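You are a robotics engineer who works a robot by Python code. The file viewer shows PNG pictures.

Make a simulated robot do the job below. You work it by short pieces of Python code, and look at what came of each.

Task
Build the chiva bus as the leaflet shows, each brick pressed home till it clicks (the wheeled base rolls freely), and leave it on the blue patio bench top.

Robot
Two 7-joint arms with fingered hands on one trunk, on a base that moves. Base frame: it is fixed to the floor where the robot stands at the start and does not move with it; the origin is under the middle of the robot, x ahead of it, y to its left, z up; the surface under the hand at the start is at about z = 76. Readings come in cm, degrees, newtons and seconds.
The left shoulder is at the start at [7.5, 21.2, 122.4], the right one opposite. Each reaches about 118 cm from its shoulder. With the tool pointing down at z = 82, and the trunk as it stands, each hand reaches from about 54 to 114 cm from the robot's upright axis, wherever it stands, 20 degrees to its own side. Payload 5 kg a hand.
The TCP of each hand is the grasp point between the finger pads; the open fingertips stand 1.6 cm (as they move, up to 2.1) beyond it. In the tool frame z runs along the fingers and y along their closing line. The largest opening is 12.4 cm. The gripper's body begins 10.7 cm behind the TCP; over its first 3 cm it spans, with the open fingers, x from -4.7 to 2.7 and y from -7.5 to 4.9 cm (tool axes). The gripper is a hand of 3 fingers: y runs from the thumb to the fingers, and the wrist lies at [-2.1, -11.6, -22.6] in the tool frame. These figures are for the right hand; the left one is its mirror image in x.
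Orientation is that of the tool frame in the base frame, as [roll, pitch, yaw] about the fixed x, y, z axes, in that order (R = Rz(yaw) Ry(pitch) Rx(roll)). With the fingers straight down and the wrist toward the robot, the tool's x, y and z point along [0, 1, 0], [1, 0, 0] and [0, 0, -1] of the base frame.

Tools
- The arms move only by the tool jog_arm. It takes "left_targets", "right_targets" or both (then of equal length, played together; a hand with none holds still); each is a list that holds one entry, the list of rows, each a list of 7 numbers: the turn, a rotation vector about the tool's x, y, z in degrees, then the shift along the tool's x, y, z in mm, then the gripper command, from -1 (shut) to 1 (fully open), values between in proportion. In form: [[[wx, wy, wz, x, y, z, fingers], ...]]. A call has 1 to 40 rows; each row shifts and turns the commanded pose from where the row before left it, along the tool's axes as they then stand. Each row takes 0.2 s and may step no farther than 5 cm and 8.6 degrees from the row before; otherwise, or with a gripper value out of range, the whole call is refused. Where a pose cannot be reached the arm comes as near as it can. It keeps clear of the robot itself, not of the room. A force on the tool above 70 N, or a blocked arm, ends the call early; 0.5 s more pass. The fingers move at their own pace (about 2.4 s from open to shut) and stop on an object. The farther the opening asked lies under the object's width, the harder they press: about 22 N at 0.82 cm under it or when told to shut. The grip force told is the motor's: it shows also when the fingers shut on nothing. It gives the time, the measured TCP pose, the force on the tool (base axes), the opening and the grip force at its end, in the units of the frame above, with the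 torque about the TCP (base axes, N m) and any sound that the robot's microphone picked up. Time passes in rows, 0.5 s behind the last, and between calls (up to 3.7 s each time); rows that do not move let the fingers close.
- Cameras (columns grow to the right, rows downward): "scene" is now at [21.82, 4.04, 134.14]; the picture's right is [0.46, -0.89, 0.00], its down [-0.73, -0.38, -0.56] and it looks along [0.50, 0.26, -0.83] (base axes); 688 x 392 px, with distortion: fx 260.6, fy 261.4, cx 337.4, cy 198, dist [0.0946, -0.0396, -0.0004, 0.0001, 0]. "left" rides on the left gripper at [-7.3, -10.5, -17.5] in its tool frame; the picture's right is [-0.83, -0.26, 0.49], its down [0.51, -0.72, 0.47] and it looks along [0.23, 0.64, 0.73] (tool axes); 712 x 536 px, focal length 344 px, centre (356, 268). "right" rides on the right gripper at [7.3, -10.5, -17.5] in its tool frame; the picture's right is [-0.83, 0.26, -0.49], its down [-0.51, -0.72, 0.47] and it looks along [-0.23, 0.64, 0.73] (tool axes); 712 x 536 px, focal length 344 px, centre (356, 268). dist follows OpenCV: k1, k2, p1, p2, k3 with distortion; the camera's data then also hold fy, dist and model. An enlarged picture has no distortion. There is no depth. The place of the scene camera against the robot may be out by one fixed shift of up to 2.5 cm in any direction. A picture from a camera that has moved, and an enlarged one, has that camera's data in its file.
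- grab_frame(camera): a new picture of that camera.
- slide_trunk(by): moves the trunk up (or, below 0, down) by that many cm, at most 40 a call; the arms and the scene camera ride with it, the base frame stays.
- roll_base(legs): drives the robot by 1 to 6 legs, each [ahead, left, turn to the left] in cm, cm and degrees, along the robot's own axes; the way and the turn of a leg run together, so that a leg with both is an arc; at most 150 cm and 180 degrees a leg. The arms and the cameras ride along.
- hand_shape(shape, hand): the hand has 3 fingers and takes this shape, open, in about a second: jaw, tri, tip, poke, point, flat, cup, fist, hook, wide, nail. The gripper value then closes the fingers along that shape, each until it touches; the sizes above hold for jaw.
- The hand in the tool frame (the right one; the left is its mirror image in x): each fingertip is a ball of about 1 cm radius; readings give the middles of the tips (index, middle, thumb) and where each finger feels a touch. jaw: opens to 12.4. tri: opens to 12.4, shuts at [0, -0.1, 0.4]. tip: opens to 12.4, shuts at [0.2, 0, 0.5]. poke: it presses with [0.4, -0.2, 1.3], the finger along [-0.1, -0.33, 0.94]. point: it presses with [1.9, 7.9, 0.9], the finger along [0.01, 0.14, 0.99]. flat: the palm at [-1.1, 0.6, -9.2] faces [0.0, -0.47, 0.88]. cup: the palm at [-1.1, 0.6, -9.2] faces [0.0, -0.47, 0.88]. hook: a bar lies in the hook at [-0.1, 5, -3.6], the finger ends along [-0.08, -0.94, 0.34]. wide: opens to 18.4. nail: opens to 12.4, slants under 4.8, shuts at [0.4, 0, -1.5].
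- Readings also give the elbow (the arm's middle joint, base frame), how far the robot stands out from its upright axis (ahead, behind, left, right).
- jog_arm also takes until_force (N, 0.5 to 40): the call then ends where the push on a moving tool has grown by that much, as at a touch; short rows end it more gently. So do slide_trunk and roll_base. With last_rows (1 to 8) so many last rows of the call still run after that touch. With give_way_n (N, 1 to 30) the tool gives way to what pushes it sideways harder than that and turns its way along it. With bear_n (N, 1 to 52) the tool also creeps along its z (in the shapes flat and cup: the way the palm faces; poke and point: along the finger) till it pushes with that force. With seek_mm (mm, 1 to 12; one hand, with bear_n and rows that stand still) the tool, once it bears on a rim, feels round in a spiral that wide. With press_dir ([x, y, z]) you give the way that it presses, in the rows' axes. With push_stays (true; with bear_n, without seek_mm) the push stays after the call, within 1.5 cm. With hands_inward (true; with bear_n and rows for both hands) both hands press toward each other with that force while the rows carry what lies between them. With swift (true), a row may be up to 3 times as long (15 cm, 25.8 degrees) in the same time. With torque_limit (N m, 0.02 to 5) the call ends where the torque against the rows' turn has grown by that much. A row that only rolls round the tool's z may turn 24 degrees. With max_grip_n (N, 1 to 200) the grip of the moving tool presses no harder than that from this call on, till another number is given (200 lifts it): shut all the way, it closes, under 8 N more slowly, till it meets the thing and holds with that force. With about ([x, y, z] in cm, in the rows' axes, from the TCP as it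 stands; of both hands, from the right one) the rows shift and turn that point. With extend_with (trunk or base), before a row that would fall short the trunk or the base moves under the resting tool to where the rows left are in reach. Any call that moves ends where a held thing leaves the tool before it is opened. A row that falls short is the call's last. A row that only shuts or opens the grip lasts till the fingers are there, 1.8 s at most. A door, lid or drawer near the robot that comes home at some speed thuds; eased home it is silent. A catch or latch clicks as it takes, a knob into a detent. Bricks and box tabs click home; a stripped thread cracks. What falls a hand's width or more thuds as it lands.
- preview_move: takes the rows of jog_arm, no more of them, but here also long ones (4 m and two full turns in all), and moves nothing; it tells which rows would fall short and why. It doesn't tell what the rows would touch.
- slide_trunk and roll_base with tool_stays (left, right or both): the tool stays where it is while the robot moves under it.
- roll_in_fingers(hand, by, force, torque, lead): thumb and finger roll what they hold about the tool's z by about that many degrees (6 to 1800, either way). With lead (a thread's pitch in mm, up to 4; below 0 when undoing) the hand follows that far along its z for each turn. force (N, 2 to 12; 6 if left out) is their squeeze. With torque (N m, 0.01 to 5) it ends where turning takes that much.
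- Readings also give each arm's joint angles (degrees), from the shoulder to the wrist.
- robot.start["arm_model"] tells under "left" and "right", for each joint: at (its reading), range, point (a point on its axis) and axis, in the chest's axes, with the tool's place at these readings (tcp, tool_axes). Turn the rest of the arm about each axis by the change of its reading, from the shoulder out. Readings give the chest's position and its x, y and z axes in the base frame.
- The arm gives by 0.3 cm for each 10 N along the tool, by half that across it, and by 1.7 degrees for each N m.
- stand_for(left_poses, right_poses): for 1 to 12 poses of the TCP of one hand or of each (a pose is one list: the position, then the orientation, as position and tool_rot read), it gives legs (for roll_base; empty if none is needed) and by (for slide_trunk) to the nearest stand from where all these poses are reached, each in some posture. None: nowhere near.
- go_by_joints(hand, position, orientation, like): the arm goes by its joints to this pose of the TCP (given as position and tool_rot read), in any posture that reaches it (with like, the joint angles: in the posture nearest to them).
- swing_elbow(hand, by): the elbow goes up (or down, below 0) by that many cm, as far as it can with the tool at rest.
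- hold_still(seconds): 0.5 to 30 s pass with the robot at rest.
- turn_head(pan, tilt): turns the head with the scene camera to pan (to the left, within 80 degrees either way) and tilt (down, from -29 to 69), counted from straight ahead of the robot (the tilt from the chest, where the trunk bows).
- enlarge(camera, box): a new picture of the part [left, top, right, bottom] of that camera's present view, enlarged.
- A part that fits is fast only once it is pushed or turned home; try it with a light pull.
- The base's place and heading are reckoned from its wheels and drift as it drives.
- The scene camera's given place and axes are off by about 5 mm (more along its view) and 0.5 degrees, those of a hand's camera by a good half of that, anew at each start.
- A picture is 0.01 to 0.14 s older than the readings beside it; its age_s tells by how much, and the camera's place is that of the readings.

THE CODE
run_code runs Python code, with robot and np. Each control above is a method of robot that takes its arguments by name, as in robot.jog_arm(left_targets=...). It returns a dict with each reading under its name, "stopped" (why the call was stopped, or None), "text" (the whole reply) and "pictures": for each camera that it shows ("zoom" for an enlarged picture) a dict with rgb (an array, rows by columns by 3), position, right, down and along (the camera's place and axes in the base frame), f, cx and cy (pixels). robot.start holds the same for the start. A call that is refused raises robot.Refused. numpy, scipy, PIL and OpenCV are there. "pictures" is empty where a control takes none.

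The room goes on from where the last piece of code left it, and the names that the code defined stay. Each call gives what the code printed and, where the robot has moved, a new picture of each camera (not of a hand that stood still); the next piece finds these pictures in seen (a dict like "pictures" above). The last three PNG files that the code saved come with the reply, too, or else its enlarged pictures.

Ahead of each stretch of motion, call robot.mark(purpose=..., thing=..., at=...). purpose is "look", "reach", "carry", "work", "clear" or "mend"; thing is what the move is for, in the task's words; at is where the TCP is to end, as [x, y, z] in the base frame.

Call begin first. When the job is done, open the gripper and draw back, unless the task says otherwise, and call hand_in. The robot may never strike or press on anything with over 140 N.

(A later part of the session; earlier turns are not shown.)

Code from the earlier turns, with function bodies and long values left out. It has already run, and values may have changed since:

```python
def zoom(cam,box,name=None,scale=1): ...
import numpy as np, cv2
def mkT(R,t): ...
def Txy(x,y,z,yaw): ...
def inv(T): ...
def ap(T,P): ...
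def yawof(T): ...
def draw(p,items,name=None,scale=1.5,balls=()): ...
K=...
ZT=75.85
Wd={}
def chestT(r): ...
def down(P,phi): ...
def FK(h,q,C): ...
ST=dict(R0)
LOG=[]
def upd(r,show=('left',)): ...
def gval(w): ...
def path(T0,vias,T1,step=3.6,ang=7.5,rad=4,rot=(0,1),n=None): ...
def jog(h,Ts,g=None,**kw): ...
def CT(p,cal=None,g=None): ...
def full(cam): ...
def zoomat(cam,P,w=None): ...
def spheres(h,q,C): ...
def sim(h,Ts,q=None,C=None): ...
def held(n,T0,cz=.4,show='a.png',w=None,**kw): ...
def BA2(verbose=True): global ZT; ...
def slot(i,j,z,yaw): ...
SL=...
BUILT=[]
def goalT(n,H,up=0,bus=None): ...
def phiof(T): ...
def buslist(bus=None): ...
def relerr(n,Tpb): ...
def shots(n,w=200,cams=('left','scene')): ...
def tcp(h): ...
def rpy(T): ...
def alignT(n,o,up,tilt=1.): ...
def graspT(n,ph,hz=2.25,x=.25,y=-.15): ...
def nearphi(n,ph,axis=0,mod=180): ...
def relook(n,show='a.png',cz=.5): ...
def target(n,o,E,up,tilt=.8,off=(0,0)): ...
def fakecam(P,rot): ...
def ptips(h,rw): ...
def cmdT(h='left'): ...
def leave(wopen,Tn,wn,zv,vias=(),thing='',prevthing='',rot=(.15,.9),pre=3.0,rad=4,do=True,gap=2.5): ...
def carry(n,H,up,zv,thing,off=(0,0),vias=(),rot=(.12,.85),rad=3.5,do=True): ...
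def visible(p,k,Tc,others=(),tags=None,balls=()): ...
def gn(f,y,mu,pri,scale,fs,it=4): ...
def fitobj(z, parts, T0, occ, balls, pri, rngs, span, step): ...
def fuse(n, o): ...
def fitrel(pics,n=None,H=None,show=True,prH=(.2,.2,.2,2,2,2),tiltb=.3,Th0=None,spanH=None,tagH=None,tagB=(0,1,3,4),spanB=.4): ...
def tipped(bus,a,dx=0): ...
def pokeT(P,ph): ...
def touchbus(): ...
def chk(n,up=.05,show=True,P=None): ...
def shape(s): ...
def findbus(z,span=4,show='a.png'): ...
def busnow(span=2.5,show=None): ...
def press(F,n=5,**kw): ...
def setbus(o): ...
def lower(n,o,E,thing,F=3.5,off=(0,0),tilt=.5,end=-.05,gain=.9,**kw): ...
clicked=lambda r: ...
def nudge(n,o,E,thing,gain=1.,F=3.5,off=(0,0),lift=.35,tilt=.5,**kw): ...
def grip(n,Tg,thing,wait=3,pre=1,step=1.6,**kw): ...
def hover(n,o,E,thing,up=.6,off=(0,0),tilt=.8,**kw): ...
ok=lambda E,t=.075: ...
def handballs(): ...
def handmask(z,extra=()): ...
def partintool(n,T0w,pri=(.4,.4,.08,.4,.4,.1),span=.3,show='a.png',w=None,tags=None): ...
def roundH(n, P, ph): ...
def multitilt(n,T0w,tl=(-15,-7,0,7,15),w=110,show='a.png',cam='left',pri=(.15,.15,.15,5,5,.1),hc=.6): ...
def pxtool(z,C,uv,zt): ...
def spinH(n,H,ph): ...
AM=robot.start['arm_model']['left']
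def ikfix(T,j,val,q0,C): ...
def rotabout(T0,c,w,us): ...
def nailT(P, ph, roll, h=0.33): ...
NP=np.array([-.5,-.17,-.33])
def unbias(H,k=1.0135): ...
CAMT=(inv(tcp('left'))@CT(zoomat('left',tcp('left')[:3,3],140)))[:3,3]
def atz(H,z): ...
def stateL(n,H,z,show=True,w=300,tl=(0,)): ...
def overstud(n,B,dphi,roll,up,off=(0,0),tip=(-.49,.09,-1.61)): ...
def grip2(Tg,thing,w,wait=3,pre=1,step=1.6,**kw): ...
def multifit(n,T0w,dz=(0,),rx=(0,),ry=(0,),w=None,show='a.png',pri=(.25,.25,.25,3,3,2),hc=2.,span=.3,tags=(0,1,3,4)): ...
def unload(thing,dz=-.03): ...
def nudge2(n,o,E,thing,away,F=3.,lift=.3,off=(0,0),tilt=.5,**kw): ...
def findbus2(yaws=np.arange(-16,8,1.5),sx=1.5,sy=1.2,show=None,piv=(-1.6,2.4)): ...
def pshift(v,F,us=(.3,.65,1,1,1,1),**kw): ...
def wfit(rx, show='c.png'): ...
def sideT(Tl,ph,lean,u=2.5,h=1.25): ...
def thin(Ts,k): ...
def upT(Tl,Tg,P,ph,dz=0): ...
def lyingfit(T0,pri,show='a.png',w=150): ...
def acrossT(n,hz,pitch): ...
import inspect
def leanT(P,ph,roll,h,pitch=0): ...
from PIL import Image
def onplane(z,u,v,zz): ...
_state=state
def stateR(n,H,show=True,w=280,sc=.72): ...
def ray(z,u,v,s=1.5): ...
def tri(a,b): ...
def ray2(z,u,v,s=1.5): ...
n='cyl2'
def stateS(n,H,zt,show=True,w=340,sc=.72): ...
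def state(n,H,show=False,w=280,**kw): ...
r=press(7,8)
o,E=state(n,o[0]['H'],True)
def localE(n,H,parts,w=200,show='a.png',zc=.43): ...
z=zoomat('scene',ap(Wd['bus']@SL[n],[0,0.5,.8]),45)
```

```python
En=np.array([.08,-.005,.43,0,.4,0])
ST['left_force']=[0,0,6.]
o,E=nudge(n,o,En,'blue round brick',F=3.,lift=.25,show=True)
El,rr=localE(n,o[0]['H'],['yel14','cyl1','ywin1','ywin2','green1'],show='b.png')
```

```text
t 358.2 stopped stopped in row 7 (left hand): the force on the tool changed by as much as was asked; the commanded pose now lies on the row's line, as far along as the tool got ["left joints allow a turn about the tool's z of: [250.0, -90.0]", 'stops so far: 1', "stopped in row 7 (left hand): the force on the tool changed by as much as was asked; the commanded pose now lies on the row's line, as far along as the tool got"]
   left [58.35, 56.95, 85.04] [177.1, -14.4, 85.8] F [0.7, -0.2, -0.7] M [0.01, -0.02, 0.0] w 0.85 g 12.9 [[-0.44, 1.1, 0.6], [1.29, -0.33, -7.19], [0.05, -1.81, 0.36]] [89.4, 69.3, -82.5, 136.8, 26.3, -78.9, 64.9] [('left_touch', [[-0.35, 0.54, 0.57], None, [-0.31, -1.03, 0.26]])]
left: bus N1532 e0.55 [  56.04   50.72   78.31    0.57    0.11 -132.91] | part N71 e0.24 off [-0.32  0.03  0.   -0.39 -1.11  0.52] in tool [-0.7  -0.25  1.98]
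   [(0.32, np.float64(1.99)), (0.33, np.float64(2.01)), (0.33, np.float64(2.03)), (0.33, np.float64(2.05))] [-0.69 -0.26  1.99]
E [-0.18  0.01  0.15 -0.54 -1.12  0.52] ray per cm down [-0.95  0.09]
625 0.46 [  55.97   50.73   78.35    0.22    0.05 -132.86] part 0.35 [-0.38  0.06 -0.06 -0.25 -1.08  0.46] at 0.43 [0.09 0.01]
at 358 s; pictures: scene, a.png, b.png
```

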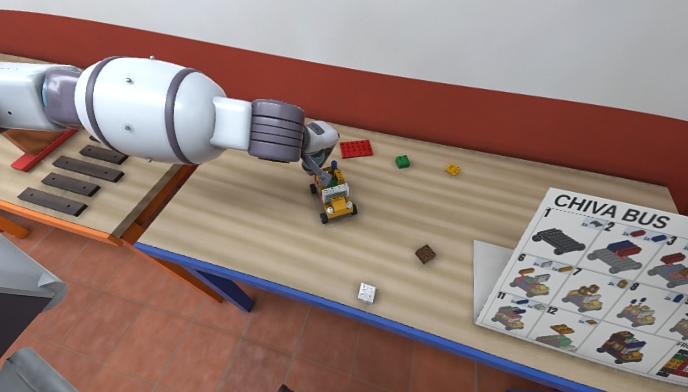

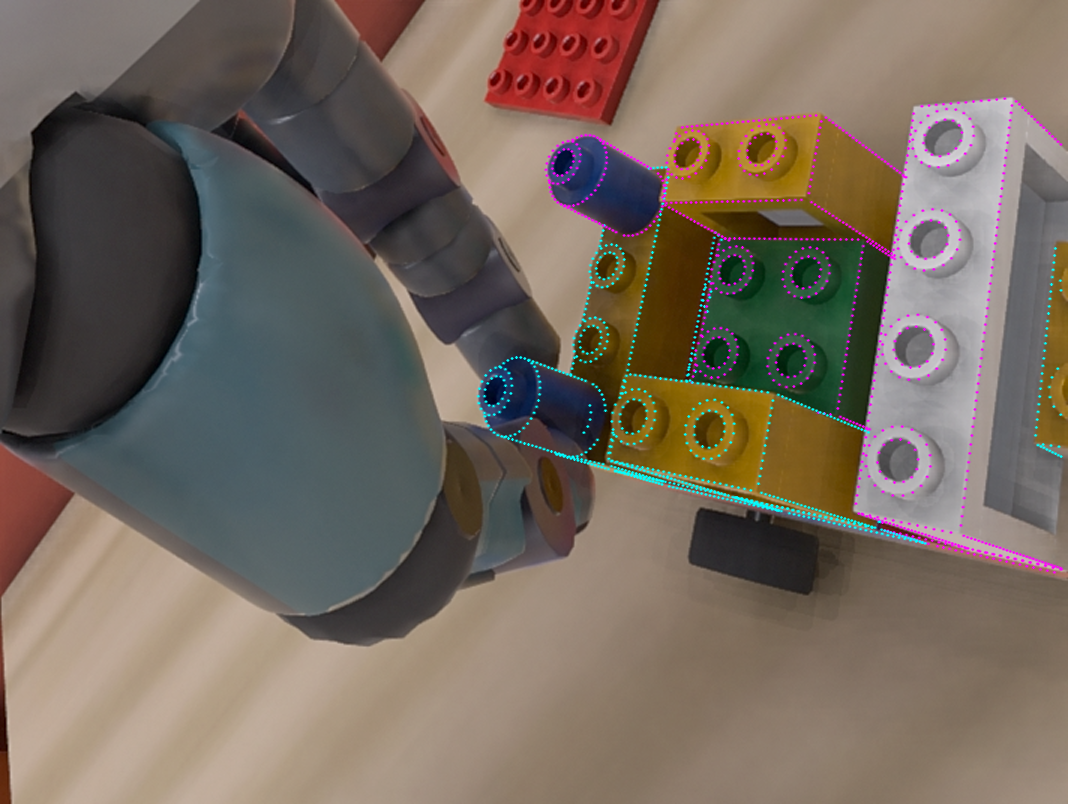

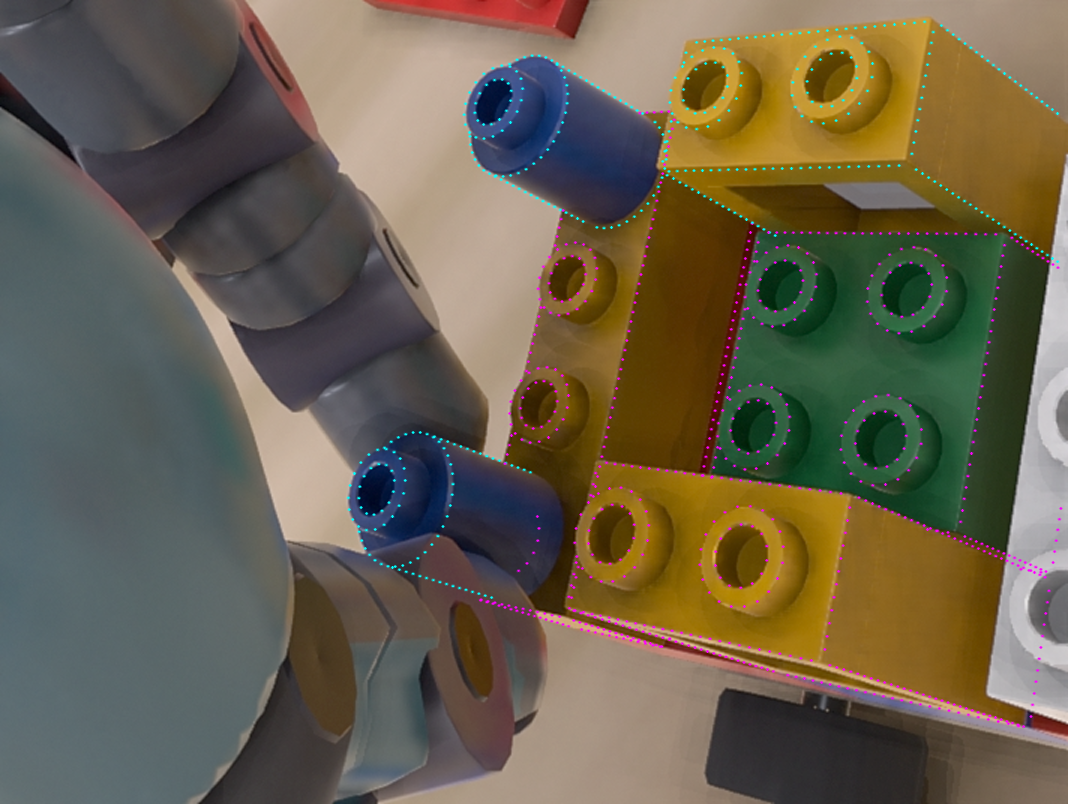

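```python
robot.mark(purpose='work',thing='blue round brick',at=[float(a) for a in tcp('left')[:3,3]-[0,0,.35]])
r=press(7,8);print(clicked(r),r.get('left_mean force'))
o,E=state(n,o[0]['H'],True)
El,rr=localE(n,o[0]['H'],['yel14','cyl1','ywin1','ywin2','green1'],show='b.png',zc=0)
```

```text
t 360.2 stopped None ["left joints allow a turn about the tool's z of: [250.0, -90.0]", 'heard: click', 'stops so far: 1']
   left [58.39, 56.94, 84.79] [176.8, -14.4, 85.9] F [0.5, -0.4, 4.9] M [-0.04, -0.02, -0.04] w 0.87 g 13.3 [[-0.44, 1.1, 0.6], [1.29, -0.33, -7.19], [0.05, -1.81, 0.36]] [88.9, 69.2, -82.6, 136.6, 25.5, -78.6, 65.2] [('left_touch', [[-0.43, 0.53, 0.46], None, [-0.28, -1.03, 0.32]])]
True [-0.55, 0.3, 4.25]
left: bus N1508 e0.58 [  56.01   50.84   78.25    0.6    -0.01 -132.97] | part N56 e0.21 off [-0.25  0.02 -0.24 -0.14 -0.45  0.63] in tool [-0.7  -0.27  1.89]
   [(0.34, np.float64(1.89)), (0.32, np.float64(1.94)), (0.31, np.float64(1.98)), (0.31, np.float64(2.01))] [-0.62 -0.19  2.01]
E [-0.23  0.01 -0.16 -0.2   0.11  0.62] ray per cm down [-0.96  0.09]
607 0.46 [  55.93   50.86   78.29    0.2    -0.06 -132.9 ] part 0.32 [-0.36  0.06 -0.32  0.09  0.12  0.55] at 0 [-0.05  0.03]
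at 360 s; pictures: scene, left, a.png, b.png
```

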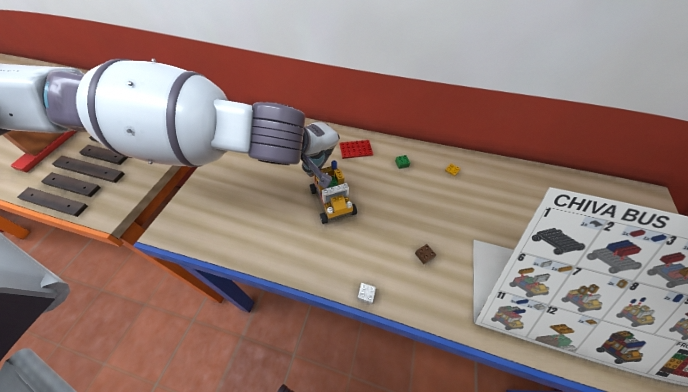

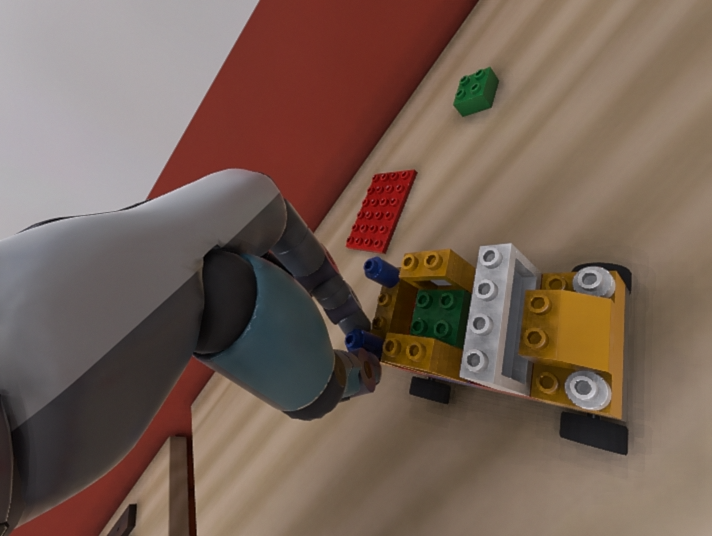

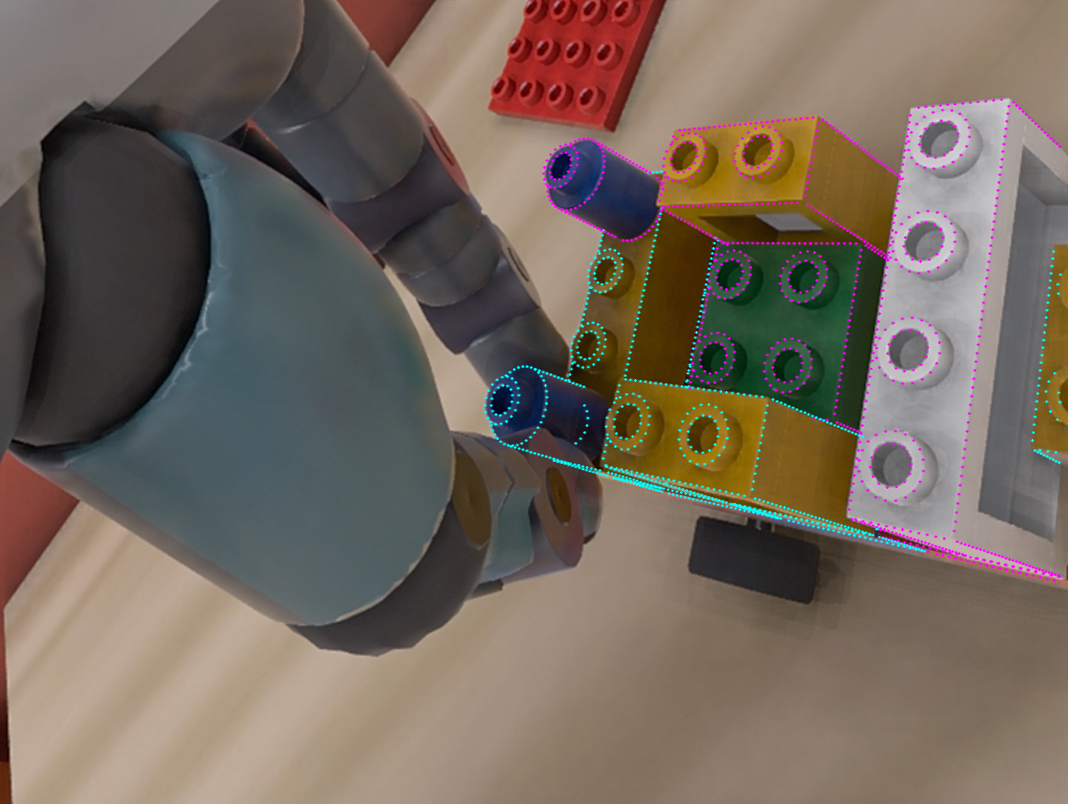

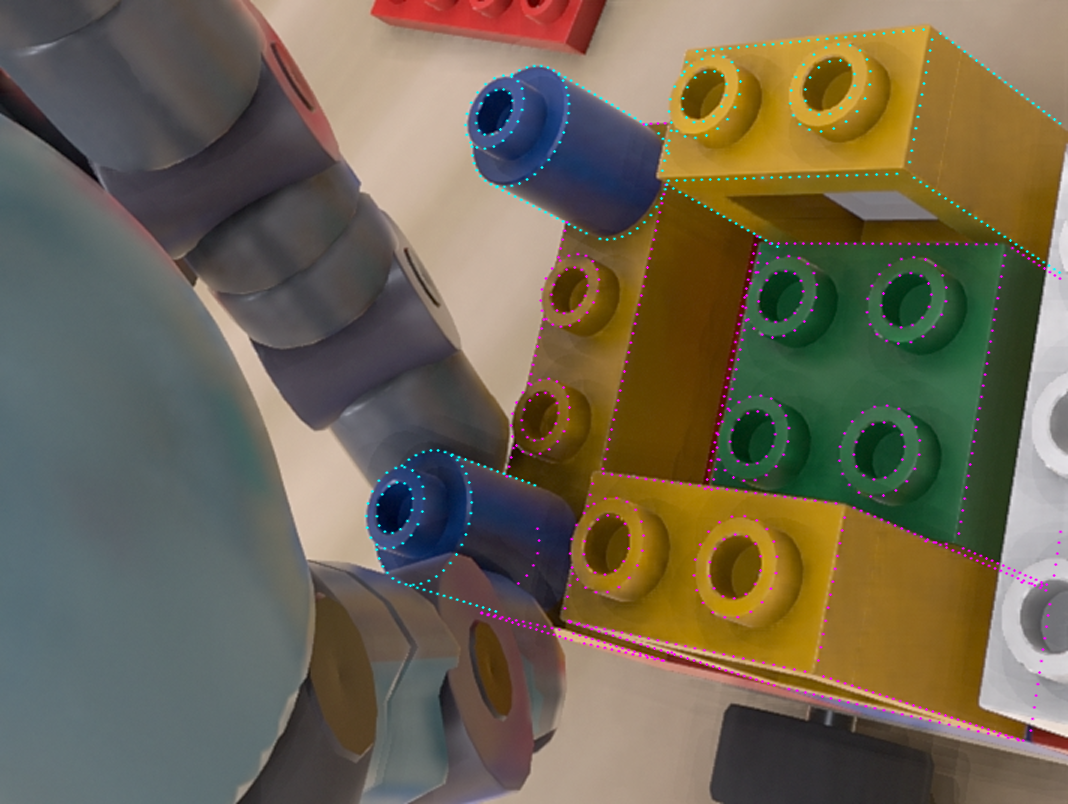

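```python
BUILT.append('cyl2');setbus(o);state=_state
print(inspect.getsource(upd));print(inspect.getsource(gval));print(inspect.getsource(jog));print(NP)
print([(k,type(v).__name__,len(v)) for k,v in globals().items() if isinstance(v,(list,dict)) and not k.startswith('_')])
print(robot.start.keys())
z=zoom('right',[270,230,470,480]);Image.fromarray((255*(z['rgb']/255.)**.7).astype(np.uint8)).save('a.png')
Image.fromarray(full('right')['rgb']).save('b.png')
```

```text
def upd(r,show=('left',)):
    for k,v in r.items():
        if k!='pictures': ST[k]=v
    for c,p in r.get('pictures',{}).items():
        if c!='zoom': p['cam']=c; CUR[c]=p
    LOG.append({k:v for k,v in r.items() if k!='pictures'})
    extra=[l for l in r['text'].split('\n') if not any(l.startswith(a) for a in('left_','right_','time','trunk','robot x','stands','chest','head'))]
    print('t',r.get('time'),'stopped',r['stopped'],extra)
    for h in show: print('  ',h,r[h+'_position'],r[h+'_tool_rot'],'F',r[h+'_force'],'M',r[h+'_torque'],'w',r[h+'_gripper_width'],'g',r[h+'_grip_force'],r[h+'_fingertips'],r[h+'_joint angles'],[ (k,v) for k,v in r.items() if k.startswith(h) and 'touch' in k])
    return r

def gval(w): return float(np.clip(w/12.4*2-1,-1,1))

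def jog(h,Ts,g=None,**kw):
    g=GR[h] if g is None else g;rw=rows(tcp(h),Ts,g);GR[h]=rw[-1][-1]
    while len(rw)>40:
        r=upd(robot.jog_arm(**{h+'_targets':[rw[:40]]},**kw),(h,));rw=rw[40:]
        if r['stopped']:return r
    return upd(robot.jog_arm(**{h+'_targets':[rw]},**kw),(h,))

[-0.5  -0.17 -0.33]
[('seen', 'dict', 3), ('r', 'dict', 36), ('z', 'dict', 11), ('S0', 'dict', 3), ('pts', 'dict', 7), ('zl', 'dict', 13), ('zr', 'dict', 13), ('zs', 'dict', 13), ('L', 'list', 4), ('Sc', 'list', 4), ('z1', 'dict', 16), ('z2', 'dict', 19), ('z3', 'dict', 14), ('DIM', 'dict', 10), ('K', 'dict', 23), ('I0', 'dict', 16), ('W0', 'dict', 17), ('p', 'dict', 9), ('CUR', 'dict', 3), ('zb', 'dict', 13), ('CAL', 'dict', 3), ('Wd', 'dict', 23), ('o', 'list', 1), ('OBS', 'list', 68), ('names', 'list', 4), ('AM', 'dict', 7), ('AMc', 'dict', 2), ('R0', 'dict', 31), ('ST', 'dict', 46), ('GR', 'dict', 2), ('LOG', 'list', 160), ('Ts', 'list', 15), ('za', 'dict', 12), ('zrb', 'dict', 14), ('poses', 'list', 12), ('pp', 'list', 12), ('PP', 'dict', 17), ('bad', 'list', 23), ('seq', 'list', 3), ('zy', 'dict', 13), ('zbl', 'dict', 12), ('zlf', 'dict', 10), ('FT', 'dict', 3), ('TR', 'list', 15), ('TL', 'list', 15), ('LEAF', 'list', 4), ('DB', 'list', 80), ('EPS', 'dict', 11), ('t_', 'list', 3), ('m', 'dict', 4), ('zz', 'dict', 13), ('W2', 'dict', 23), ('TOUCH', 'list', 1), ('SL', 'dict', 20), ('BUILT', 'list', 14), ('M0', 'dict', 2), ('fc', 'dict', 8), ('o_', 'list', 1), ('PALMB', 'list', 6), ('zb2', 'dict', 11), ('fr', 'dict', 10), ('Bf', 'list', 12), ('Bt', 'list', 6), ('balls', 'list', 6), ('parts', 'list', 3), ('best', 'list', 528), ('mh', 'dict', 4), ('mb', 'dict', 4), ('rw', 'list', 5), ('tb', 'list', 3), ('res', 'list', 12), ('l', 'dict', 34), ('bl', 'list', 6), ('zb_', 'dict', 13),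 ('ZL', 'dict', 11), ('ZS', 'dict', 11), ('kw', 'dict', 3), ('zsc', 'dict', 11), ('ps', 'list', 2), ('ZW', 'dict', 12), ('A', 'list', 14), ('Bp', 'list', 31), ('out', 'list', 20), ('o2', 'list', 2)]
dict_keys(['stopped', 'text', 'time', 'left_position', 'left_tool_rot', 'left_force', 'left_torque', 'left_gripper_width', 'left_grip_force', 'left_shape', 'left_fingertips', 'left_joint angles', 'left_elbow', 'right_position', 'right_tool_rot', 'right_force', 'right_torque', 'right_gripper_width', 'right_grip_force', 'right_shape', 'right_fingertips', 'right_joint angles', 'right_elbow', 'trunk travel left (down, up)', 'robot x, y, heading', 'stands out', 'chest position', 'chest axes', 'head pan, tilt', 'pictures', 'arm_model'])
at 360 s; pictures: a.png, b.png
```

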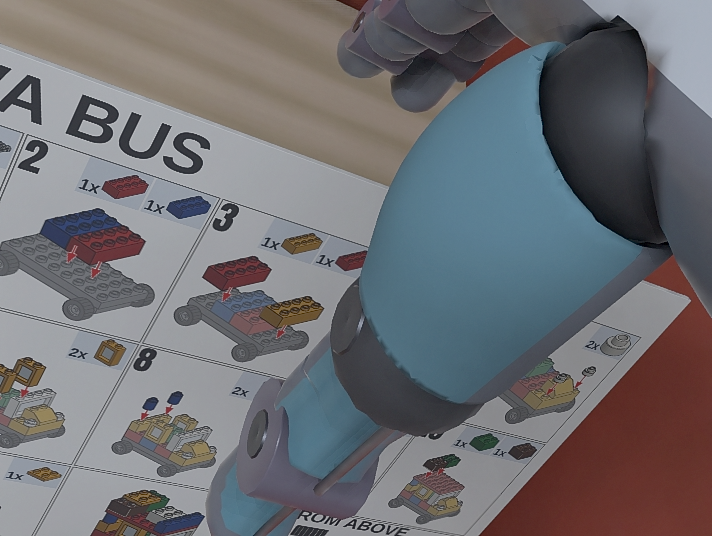

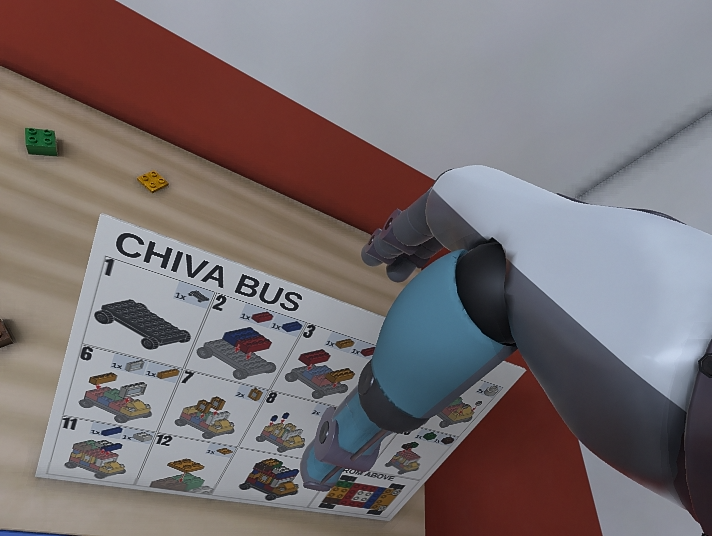

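```python
last=None
for l in LOG:
    if 'left_fingertips' not in l: continue
    t=l['left_fingertips'];key=(l['left_shape'],round(l['left_gripper_width'],1),round(l['left_grip_force']/4),round(l['left_force'][2]/3))
    if key==last: continue
    last=key
    if l['left_shape']!='tip' or l['left_gripper_width']>3.4 or l['left_position'][2]<77.9:
        print(l['time'],l['left_shape'],'z',l['left_position'][2],l['left_tool_rot'][:2],'w',l['left_gripper_width'],'g',l['left_grip_force'],'Fz',l['left_force'][2],t[0],t[1] if l['left_shape'] in('jaw','tri') else '',t[2],l.get('left_touch'))
```

```text
0.12, -4.24, 0.45] [[-0.83, 2.95, 0.46], [1.57, 3.04, 0.54], [-0.07, -3.32, 0.31]]
101.3 jaw z 81.64 [-179.7, -0.5] w 5.8 g 6.9 Fz 1.5 [-0.76, 3.77, 0.52] [1.6, 3.72, 0.34] [-0.04, -4.21, 0.26] [[-0.74, 3.02, 0.51], [1.58, 2.97, 0.46], [-0.14, -3.37, 0.27]]
103.2 jaw z 81.85 [-179.6, -0.6] w 6.97 g 0.0 Fz -0.3 [-0.81, 4.43, 0.52] [1.62, 4.36, 0.52] [0.02, -4.59, 0.39] None
104.5 jaw z 81.81 [-179.6, -0.6] w 5.68 g 22.0 Fz 0.1 [-0.94, 3.93, 0.48] [1.55, 3.82, 0.45] [-0.01, -4.02, 0.36] [[-0.9, 3.26, 0.48], [1.64, 3.13, 0.54], [0.04, -3.19, 0.31]]
106.7 jaw z 81.56 [179.9, -4.4] w 5.69 g 21.9 Fz 11.6 [-0.92, 3.87, 0.52] [1.55, 3.82, 0.45] [-0.01, -4.02, 0.36] [[-0.94, 3.17, 0.45], [1.62, 3.11, 0.46], [0.03, -3.2, 0.33]]
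108.2 jaw z 81.15 [179.8, -4.6] w 5.76 g 21.8 Fz 26.4 [-0.83, 3.79, 0.33] [1.61, 3.74, 0.41] [-0.01, -4.02, 0.36] [[-0.83, 3.07, 0.37], [1.58, 2.95, 0.44], [0.01, -3.24, 0.31]]
112.3 jaw z 81.21 [-180.0, -0.1] w 5.27 g 0.0 Fz -0.4 [-0.83, 3.6, 0.51] [1.62, 3.59, 0.48] [0.04, -3.67, 0.28] None
114.9 jaw z 78.46 [-179.9, -0.1] w 2.65 g 21.4 Fz 1.5 [-0.83, 2.13, 0.42] [1.66, 2.06, 0.52] [0.0, -2.52, 0.31] [[-0.85, 1.49, 0.63], [1.55, 1.45, 0.59], [-0.03, -1.73, 0.58]]
115.7 jaw z 79.87 [180.0, 0.0] w 2.52 g 22.2 Fz -0.3 [-0.83, 2.13, 0.42] [1.58, 2.05, 0.51] [0.0, -2.52, 0.31] [[-0.95, 1.48, 0.6], [1.52, 1.29, 0.62], [-0.02, -1.76, 0.65]]
118.7 jaw z 84.83 [-178.8, -0.9] w 2.52 g 21.8 Fz 0.6 [-0.83, 2.13, 0.42] [1.58, 2.05, 0.51] [0.0, -2.52, 0.31] [[-0.91, 1.5, 0.62], [1.49, 1.27, 0.62], [0.01, -1.73, 0.54]]
119.4 jaw z 84.28 [-178.8, -0.9] w 2.5 g 22.2 Fz -0.6 [-0.83, 2.13, 0.42] [1.56, 1.97, 0.45] [-0.11, -2.51, 0.35] [[-0.9, 1.4, 0.67], [1.52, 1.3, 0.55], [-0.09, -1.83, 0.6]]
121.0 jaw z 84.07 [-178.4, -0.9] w 2.46 g 21.5 Fz 1.6 [-0.88, 1.91, 0.48] [1.56, 1.97, 0.45] [-0.05, -2.52, 0.27] [[-0.86, 1.41, 0.54], [1.52, 1.35, 0.55], [-0.03, -1.75, 0.73]]
123.3 jaw z 83.91 [-177.7, -0.6] w 2.44 g 22.2 Fz 1.0 [-0.88, 1.91, 0.48] [1.56, 1.97, 0.45] [-0.05, -2.52, 0.27] [[-0.89, 1.39, 0.51], [1.49, 1.25, 0.53], [-0.03, -1.76, 0.74]]
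124.8 jaw z 83.69 [-177.8, -0.7] w 2.48 g 21.8 Fz 10.7 [-0.88, 1.91, 0.48] [1.56, 1.97, 0.45] [-0.05, -2.52, 0.27] [[-0.9, 1.35, 0.47], [1.46, 1.27, 0.56], [-0.01, -1.74, 0.7]]
125.5 jaw z 83.55 [-177.7, -0.7] w 2.48 g 22.0 Fz 15.8 [-0.88, 1.91, 0.48] [1.56, 1.97, 0.45] [-0.05, -2.52, 0.27] [[-0.92, 1.37, 0.56], [1.52, 1.34, 0.48], [-0.03, -1.75, 0.6]]
130.0 jaw z 82.41 [-179.9, 0.2] w 4.27 g 0.0 Fz 0.2 [-0.9, 3.09, 0.55] [1.53, 3.06, 0.51] [-0.1, -3.23, 0.27] None
130.9 tip z 82.42 [-179.9, 0.1] w 11.21 g 0.1 Fz 0.4 [-0.03, 7.02, 0.26]  [-0.01, -6.99, 0.21] None
139.4 tip z 78.37 [-179.9, 0.1] w 3.92 g 0.0 Fz -0.7 [-0.11, 2.89, 0.44]  [0.03, -3.14, 0.35] None
153.4 tip z 80.04 [-180.0, 0.0] w 4.22 g 0.0 Fz -0.4 [-0.15, 3.1, 0.53]  [-0.04, -3.15, 0.28] None
154.3 nail z 80.05 [-180.0, -0.1] w 12.17 g 0.0 Fz 0.0 [-0.03, 7.01, 0.26]  [0.01, -7.12, 0.14] None
158.4 nail z 79.11 [-180.0, -0.1] w 2.67 g 0.1 Fz 0.4 [-0.55, 2.31, -1.5]  [-0.37, -2.4, -1.71] None
161.3 nail z 75.56 [179.8, -0.1] w 2.56 g 0.0 Fz 2.9 [-0.46, 2.19, -1.49]  [-0.37, -2.4, -1.71] [[-1.03, 1.72, -0.51], None, None]
163.9 nail z 75.71 [179.9, -0.1] w 0.71 g 5.9 Fz 3.3 [-0.62, 1.15, -1.42]  [-0.34, -1.72, -1.64] [[-0.59, 0.47, -0.84], None, [-0.48, -1.1, -0.73]]
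165.3 nail z 79.73 [179.9, -0.2] w 0.64 g 5.9 Fz 0.4 [-0.62, 1.15, -1.42]  [-0.34, -1.72, -1.64] [[-0.48, 0.52, -0.58], None, [-0.5, -0.89, -0.65]]
168.9 nail z 81.83 [177.9, 0.5] w 0.62 g 6.2 Fz 0.0 [-0.62, 1.15, -1.44]  [-0.32, -1.76, -1.6] [[-0.49, 0.49, -0.58], None, [-0.4, -1.1, -0.67]]
170.7 nail z 81.38 [-180.0, 0.4] w 0.52 g 6.0 Fz -0.1 [-0.62, 1.15, -1.44]  [-0.32, -1.76, -1.6] [[-0.43, 0.44, -0.55], None, [-0.51, -1.08, -0.5]]
173.1 nail z 81.34 [-179.1, 8.6] w 0.5 g 5.4 Fz 0.1 [-0.62, 1.15, -1.44]  [-0.32, -1.76, -1.6] [[-0.62, 0.43, -0.51], None, [-0.54, -0.98, -0.61]]
177.0 nail z 82.28 [176.5, 15.5] w 0.48 g 6.1 Fz 0.2 [-0.63, 1.07, -1.35]  [-0.32, -1.76, -1.6] [[-0.55, 0.46, -0.49], None, [-0.54, -0.91, -0.63]]
180.7 nail z 81.21 [175.4, 15.6] w 0.54 g 6.0 Fz 3.8 [-0.54, 1.09, -1.3]  [-0.32, -1.76, -1.6] [[-0.54, 0.45, -0.45], None, [-0.64, -0.97, -0.67]]
181.9 nail z 80.89 [175.6, 15.7] w 0.58 g 5.6 Fz 6.5 [-0.57, 1.25, -1.41]  [-0.32, -1.76, -1.6] [[-0.79, 0.5, -0.53], None, [-0.68, -1.17, -0.59]]
183.5 nail z 80.87 [176.5, 5.8] w 0.65 g 6.2 Fz 7.7 [-0.57, 1.25, -1.41]  [-0.3, -1.62, -1.64] [[-0.72, 0.59, -0.63], None, [-0.54, -1.2, -0.5]]
184.6 nail z 81.12 [176.4, 5.7] w 0.97 g 0.0 Fz -0.6 [-0.64, 1.39, -1.42]  [-0.29, -1.81, -1.7] [[-0.67, 0.81, -0.54], None, None]
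186.3 nail z 81.88 [179.3, 2.7] w 0.36 g 0.1 Fz -0.6 [-0.58, 1.34, -1.45]  [-0.32, -1.07, -1.69] None
188.1 nail z 81.57 [179.3, 2.7] w 0.01 g 6.3 Fz 1.5 [-0.72, 0.91, -1.46]  [-0.24, -0.69, -1.73] None
189.2 nail z 81.43 [179.2, 2.7] w 0.01 g 6.0 Fz 5.7 [-0.76, 0.83, -1.53]  [-0.24, -0.69, -1.73] None
193.2 nail z 77.41 [179.9, -14.1] w 1.55 g 0.0 Fz 0.0 [-0.52, 1.79, -1.43]  [-0.3, -1.85, -1.61] None
195.7 nail z 75.99 [-179.6, -14.1] w 0.78 g 5.8 Fz 0.3 [-0.65, 1.36, -1.32]  [-0.28, -1.6, -1.71] [[-0.45, 0.57, -0.68], None, [-0.42, -0.89, -0.71]]
201.7 nail z 82.62 [178.5, -15.0] w 0.74 g 5.8 Fz 0.3 [-0.65, 1.36, -1.32]  [-0.28, -1.6, -1.71] [[-0.5, 0.65, -0.7], None, [-0.38, -0.81, -0.6]]
207.9 nail z 81.02 [177.0, -5.4] w 0.83 g 5.9 Fz 5.9 [-0.62, 1.31, -1.54]  [-0.24, -1.66, -1.7] [[-0.32, 0.62, -0.69], None, [-0.37, -1.09, -0.64]]
211.2 nail z 81.96 [-180.0, 0.2] w 0.0 g 11.6 Fz 0.9 [-0.68, 0.51, -1.52]  [-0.28, -0.75, -1.7] None
214.0 nail z 81.52 [179.9, 0.1] w 0.0 g 11.7 Fz 8.1 [-0.68, 0.51, -1.52]  [-0.16, -0.82, -1.68] None
215.5 nail z 81.59 [-180.0, 0.2] w 0.0 g 12.0 Fz 0.2 [-0.68, 0.51, -1.52]  [-0.32, -0.89, -1.7] None
216.7 nail z 81.61 [179.9, 0.1] w 0.0 g 11.7 Fz 6.2 [-0.78, 0.61, -1.45]  [-0.31, -0.95, -1.64] None
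218.9 nail z 82.82 [-179.9, 0.1] w 7.5 g 0.1 Fz 0.2 [0.06, 4.76, 0.48]  [0.01, -4.88, 0.41] None
221.5 nail z 78.45 [-179.9, 0.0] w 6.3 g 21.7 Fz 0.0 [-0.06, 3.92, -0.09]  [-0.08, -3.73, -0.6] [[-0.1, 3.25, -0.13], None, [-0.1, -3.11, -0.64]]
223.6 nail z 84.35 [178.4, -4.8] w 6.35 g 22.0 Fz 0.1 [-0.06, 3.92, -0.09]  [-0.08, -3.73, -0.6] [[-0.1, 3.33, -0.16], None, [-0.11, -3.15, -0.64]]
224.6 nail z 84.03 [178.9, -4.9] w 6.35 g 21.8 Fz 1.0 [-0.06, 3.92, -0.09]  [-0.08, -3.73, -0.6] [[-0.13, 3.33, 0.0], None, [-0.07, -3.05, -0.6]]
227.8 nail z 83.06 [178.4, -4.9] w 6.24 g 21.9 Fz 15.9 [-0.09, 3.84, -0.19]  [-0.16, -3.74, -0.62] [[-0.05, 3.32, -0.13], None, [-0.14, -3.01, -0.68]]
228.3 nail z 83.18 [178.7, -4.8] w 6.24 g 22.0 Fz 2.5 [-0.09, 3.84, -0.19]  [-0.07, -3.88, -0.72] [[-0.09, 3.21, -0.16], None, [-0.09, -3.08, -0.55]]
229.2 tip z 83.1 [178.8, -4.9] w 11.2 g 0.0 Fz -0.2 [-0.06, 6.74, 0.47]  [-0.03, -6.97, 0.34] None
232.3 tip z 80.77 [-179.8, 0.0] w 7.6 g 0.1 Fz -0.4 [0.03, 4.86, 0.42]  [0.01, -4.89, 0.4] None
235.0 tip z 77.99 [-179.8, 0.0] w 5.64 g 21.4 Fz -0.4 [0.03, 3.81, 0.52]  [0.04, -3.98, 0.31] [[-0.03, 3.18, 0.52], None, [0.0, -3.25, 0.29]]
240.9 tip z 83.34 [-179.8, 0.8] w 5.62 g 22.0 Fz 0.9 [0.03, 3.81, 0.52]  [0.04, -3.98, 0.31] [[-0.01, 3.17, 0.51], None, [0.05, -3.18, 0.28]]
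242.3 tip z 82.87 [-180.0, 0.3] w 5.62 g 22.3 Fz 11.1 [0.03, 3.81, 0.52]  [0.04, -3.98, 0.31] [[-0.03, 3.15, 0.5], None, [0.03, -3.26, 0.34]]
290.8 tip z 79.81 [-179.8, 34.8] w 4.53 g 0.1 Fz 0.3 [0.04, 3.32, 0.46]  [0.02, -3.41, 0.38] None
292.8 tip z 77.65 [180.0, 35.2] w 4.56 g 0.0 Fz 4.0 [0.04, 3.32, 0.46]  [-0.1, -3.48, 0.41] [None, None, [0.72, -3.72, 1.53]]
294.9 tip z 77.69 [180.0, 35.3] w 2.63 g 5.4 Fz 1.1 [-0.18, 2.18, 0.47]  [-0.03, -2.54, 0.41] [[-0.19, 1.52, 0.52], None, [0.14, -1.81, 0.65]]
331.0 tip z 77.82 [179.9, -13.2] w 1.01 g 11.6 Fz 4.4 [-0.23, 1.4, 0.53]  [-0.04, -1.51, 0.43] [[-0.32, 1.07, 0.75], None, [-0.11, -0.72, 0.25]]
347.7 tip z 77.87 [177.8, -14.1] w 0.84 g 13.4 Fz 1.9 [-0.31, 1.16, 0.55]  [0.11, -1.8, 0.31] [[-0.42, 0.62, 0.73], None, [-0.14, -1.07, 0.22]]
at 360 s; pictures: none, as the robot has not moved
```

```python
n='roof';print(rpy(Wd[n]),AM if False else '')
print([ (j['range']) for j in robot.start['arm_model']['left']['joints']] if 'joints' in robot.start['arm_model']['left'] else robot.start['arm_model']['left'])
for ro in(0,-10,10):
    Tg=nailT(Wd[n][:3,3],36,ro,.3);print(ro);sim('left',path(tcp('left'),[],Tg))
Ts=leave(1.9,nailT(Wd[n][:3,3],36,0,1.5),3.0,89.5,do=False)
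print(ST['left_elbow'],ST['trunk travel left (down, up)'])
```

```text
[ 76.64  53.77  75.89   0.     0.   -54.03] 
{'at': [15.43, 62.51, 36.75, 113.84, 67.39, -82.68, 6.14], 'range': [[-66.0, 170.0], [-23.0, 147.0], [-147.0, 147.0], [2.0, 144.0], [-164.0, 164.0], [-115.0, 115.0], [-172.0, 172.0]], 'point': [[1.99, 12.8, 0.0], [1.99, 21.17, 0.0], [3.76, 33.91, -6.39], [10.14, 64.6, -18.69], [18.91, 66.42, -7.18], [34.75, 63.24, 18.13], [39.75, 63.24, 15.83]], 'axis': [[0.0, -1.0, 0.0], [0.9639, 0.0, 0.2661], [-0.1228, -0.8871, 0.4449], [0.766, -0.3698, -0.5259], [-0.5275, 0.106, -0.8429], [-0.0448, -0.9943, -0.097], [-0.9087, 0.0002, 0.4175]], 'slides': [False, False, False, False, False, False, False], 'tcp': [55.64, 61.1, 3.77], 'tool_axes': [[0.0001, 1.0, -0.0003], [0.8803, 0.0, 0.4744], [0.4744, -0.0003, -0.8803]]}
0
left leaf (25.9, 'cam', 3) wall (6.2, 'hand', 7) err 0.0 q [ 85.  47. -76. 104.  29. -86.  93.] elbow [ 37.76  83.05 103.64]
-10
left leaf (27.2, 'cam', 4) wall (6.5, 'hand', 8) err 0.0 q [ 82.  51. -73. 107.  27. -77.  99.] elbow [ 34.75  85.4  103.37]
10
left leaf (24.6, 'cam', 4) wall (5.8, 'hand', 7) err 0.0 q [ 88.  43. -78. 100.  30. -95.  88.] elbow [ 40.66  80.36 103.97]
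  cmd-meas [-0.05  0.02 -0.42] [ 0.43 -0.14  0.1 ] 5
left leaf (25.6, 'cam', 5) wall (6.2, 'hand', 8) err 0.0 q [ 88.  48. -78. 104.  31. -87.  94.] elbow [ 38.22  83.39 105.07]
every row is in reach
left fingertips at the last pose, as now bent (base frame): [[77.6, 54.6, 76.4], [75.5, 55.1, 84.2], [75.0, 53.2, 76.7]]
[25.51, 93.56, 112.7] [-41.7, 14.7]
at 360 s; pictures: scene
```

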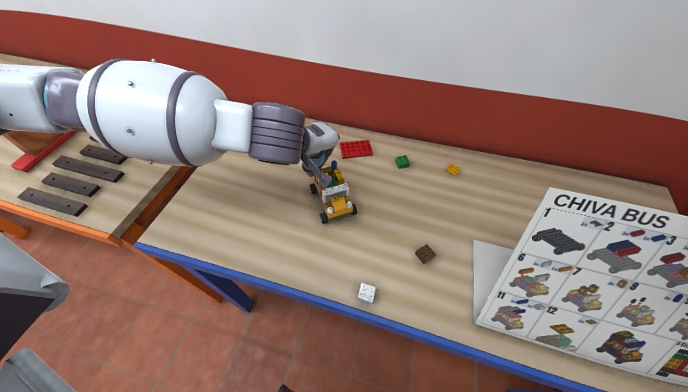

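```python
def los(q,P,C=None):
    C=chestT(ST) if C is None else C;S=spheres('left',q,C);T=FK('left',q,C)[0];out=[]
    for nm,c,ex in(('hand',ap(T,CAMT),('cam','stalk','wrist','palm','hand')),('scene',CT(full('scene'))[:3,3],('hand',))):
        pts=c+(np.array(P)-c)*np.linspace(0,1,60)[:,None]
        out.append((nm,min((round(float(np.linalg.norm(pts-s[1],axis=1).min()-s[2]),1),s[0]) for s in S if s[0] not in ex)))
    return out
Tg=nailT(Wd[n][:3,3],36,0,.3);q=sim('left',path(tcp('left'),[],Tg));print(los(q,Wd[n][:3,3]))
print('now',los(np.array(ST['left_joint angles']),tcp('left')[:3,3]))
for l in LOG:
    if 'left_joint angles' in l and l['left_joint angles'][5]<-80: print(l['time'],l['left_joint angles'],l['left_position'],los(np.array(l['left_joint angles']),l['left_position'],chestT(l))[0])
```

```text
left leaf (25.9, 'cam', 3) wall (6.2, 'hand', 7) err 0.0 q [ 85.  47. -76. 104.  29. -86.  93.] elbow [ 37.76  83.05 103.64]
[('hand', (4.9, 'fore')), ('scene', (1.4, 'palm'))]
now [('hand', (4.9, 'fore')), ('scene', (-0.8, 'stalk'))]
1.2 [15.5, 62.6, 36.8, 113.9, 67.4, -82.7, 6.2] [56.56, 61.05, 100.31] ('hand', (4.9, 'fore'))
7.6 [48.1, 67.5, -9.7, 139.5, 55.0, -89.5, 48.1] [55.99, 61.38, 100.34] ('hand', (4.9, 'fore'))
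11.1 [68.7, 22.2, -52.0, 117.0, 12.8, -107.1, 66.0] [67.94, 30.06, 85.38] ('hand', (4.9, 'fore'))
12.9 [94.1, 32.2, -81.3, 117.0, 32.5, -96.7, 91.0] [67.92, 30.05, 85.4] ('hand', (4.9, 'fore'))
16.0 [90.3, 31.6, -84.1, 113.1, 27.5, -92.4, 92.0] [68.35, 29.9, 78.84] ('hand', (4.9, 'fore'))
34.8 [95.9, 56.8, -83.8, 112.7, 110.9, -83.5, -92.9] [51.52, 49.18, 82.56] ('hand', (-0.2, 'fore'))
35.4 [95.5, 56.8, -83.8, 111.5, 111.7, -84.0, -93.4] [51.68, 49.53, 82.12] ('hand', (-0.2, 'fore'))
37.2 [95.1, 56.4, -83.7, 110.9, 111.8, -84.3, -94.0] [51.67, 49.6, 81.81] ('hand', (-0.2, 'fore'))
38.2 [94.9, 56.3, -83.6, 110.8, 111.7, -84.3, -94.1] [51.88, 49.43, 81.57] ('hand', (-0.2, 'fore'))
39.5 [94.5, 56.2, -83.6, 110.4, 111.4, -84.1, -94.4] [51.91, 49.41, 81.3] ('hand', (-0.1, 'fore'))
175.1 [94.4, 43.8, -82.3, 102.5, 112.9, -95.2, -80.1] [52.7, 44.21, 82.29] ('hand', (-2.3, 'fore'))
351.9 [90.8, 68.8, -82.7, 137.1, 27.9, -80.1, 64.6] [58.32, 56.63, 85.79] ('hand', (4.9, 'fore'))
at 360 s; pictures: none, as the robot has not moved
```

```python
Tg=nailT(Wd[n][:3,3],36,0,.3);Tg=down(Wd[n][:3,3]+[0,0,1.0],36)
r=leave(1.9,Tg,8.0,89.,thing='red roof plate',prevthing='blue round brick',pre=3.4,gap=3.0)
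r=shape('nail')
dz=relook(n);print(dz,rpy(Wd[n]));busnow(show='b.png');print(rpy(Wd['bus']))
```

```text
cmd-meas [-0.05  0.02 -0.42] [ 0.43 -0.14  0.1 ] 5
left leaf (25.3, 'cam', 4) wall (6.1, 'hand', 7) err 0.0 q [ 88.  47. -78. 104.  30. -87.  94.] elbow [ 38.51  83.   104.83]
  release [0.1, -0.5, -0.4] 1.87 []
t 364.7 stopped None ["left joints allow a turn about the tool's z of: [250.0, -90.0]", 'stops so far: 1']
   left [76.54, 53.72, 80.23] [-179.9, -0.1, 125.6] F [0.5, 0.0, -0.1] M [0.0, -0.04, -0.04] w 7.82 g 0.1 [[-0.08, 4.89, 0.47], [1.21, -0.46, -5.69], [0.07, -5.1, 0.38]] [88.9, 47.7, -75.4, 106.0, 32.1, -89.3, 92.5] []
  elbow [38.51, 83.47, 105.69] err [ 0.   -0.16  0.05]
t 365.6 stopped None ['stops so far: 1']
   left [76.55, 53.73, 80.22] [-179.9, -0.1, 125.6] F [-0.1, -0.4, -0.5] M [0.01, -0.01, 0.02] w 11.12 g 0.0 [[0.02, 6.95, 0.32], [1.21, -0.46, -5.69], [0.0, -7.26, 0.23]] [88.9, 47.7, -75.4, 106.0, 32.1, -89.3, 92.5] []
roof 937 0.24 moved [-0.08 -0.18  0.1 ] 0.01
0.1024300305118544 [ 76.57  53.62  75.89   0.     0.   -54.02]
[array([382.68,  -0.1 ,   0.  ,   0.  ]), array([353.64,   0.  ,   0.  ,   0.  ])] [array([254.44,   1.5 ,   0.  ,   0.  ])]
scene: bus N2360 e0.30 [  56.01   50.85   78.21    0.06   -0.04 -132.85]
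bus [  56.02   50.86   78.13    0.      0.   -132.85]
[  56.02   50.86   78.13    0.      0.   -132.85]
at 367 s; pictures: scene, left, a.png
```

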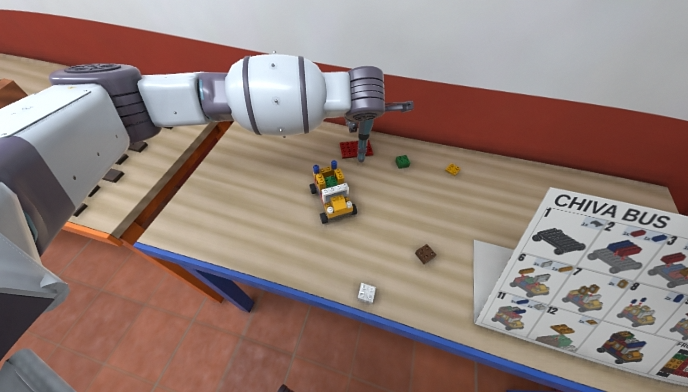

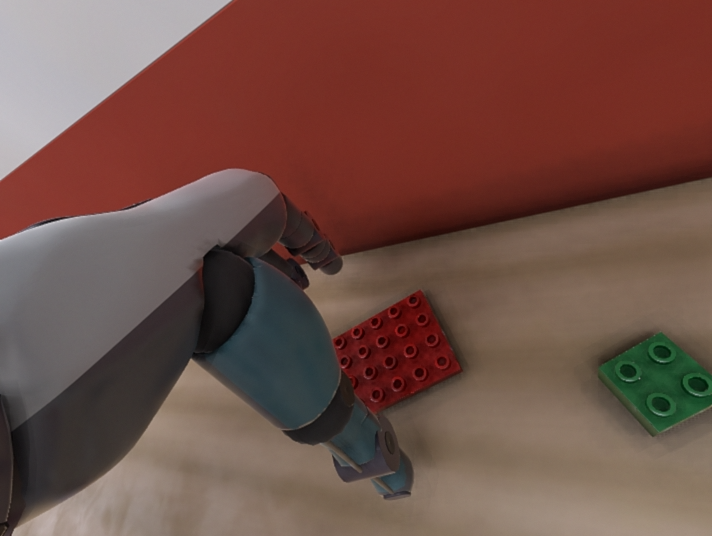

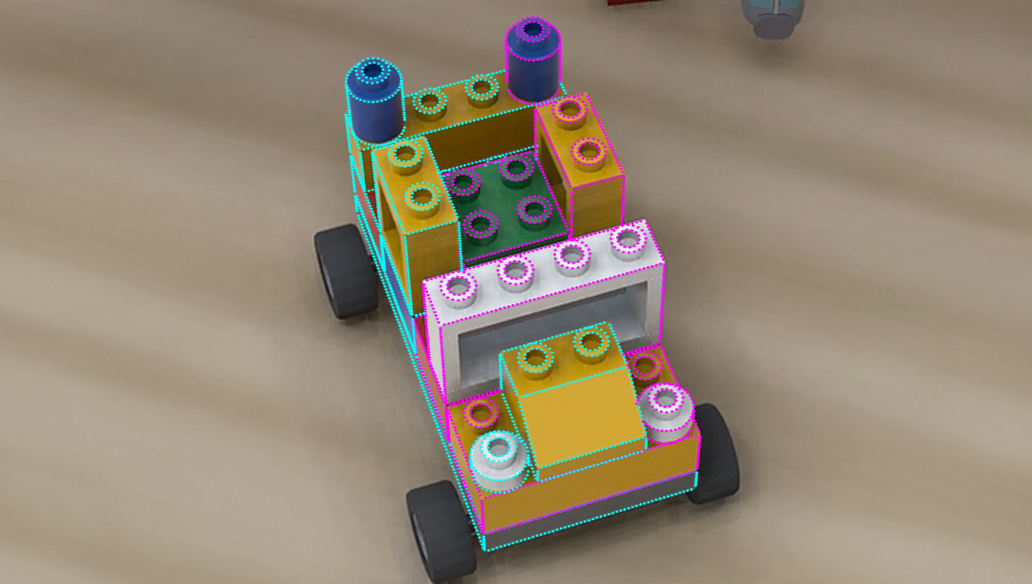

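```python
ph=nearphi(n,36,90);print(ph)
Pm=np.array([-.1,-.05,0])
def overT(h): 
    R=down([0,0,0],ph)[:3,:3];return mkT(R,np.r_[Wd[n][:2,3],ZT+h]-R@Pm)
T1=overT(3.1);robot.mark(purpose='reach',thing='red roof plate',at=[float(a) for a in overT(1.0)[:3,3]])
Tm=tcp('left');Ts=path(Tm,[],T1,n=4)
r=jog('left',Ts+[T1],gval(5.9),max_grip_n=8)
z=zoomat('left',Wd[n][:3,3]+[0,0,1],260);Image.fromarray((255*(z['rgb']/255.)**.6).astype(np.uint8)).save('a.png')
```

```text
35.976549182085385
t 368.0 stopped None ["left joints allow a turn about the tool's z of: [250.0, -90.0]", 'stops so far: 1']
   left [76.63, 53.83, 78.83] [179.7, 0.4, 126.1] F [0.2, -0.2, 0.0] M [0.02, -0.02, -0.02] w 6.34 g 0.1 [[-0.09, 3.87, -0.42], [1.21, -0.46, -5.69], [0.0, -4.63, 0.15]] [87.7, 47.6, -75.5, 105.6, 30.7, -88.5, 93.6] []
at 368 s; pictures: scene, left, a.png
```

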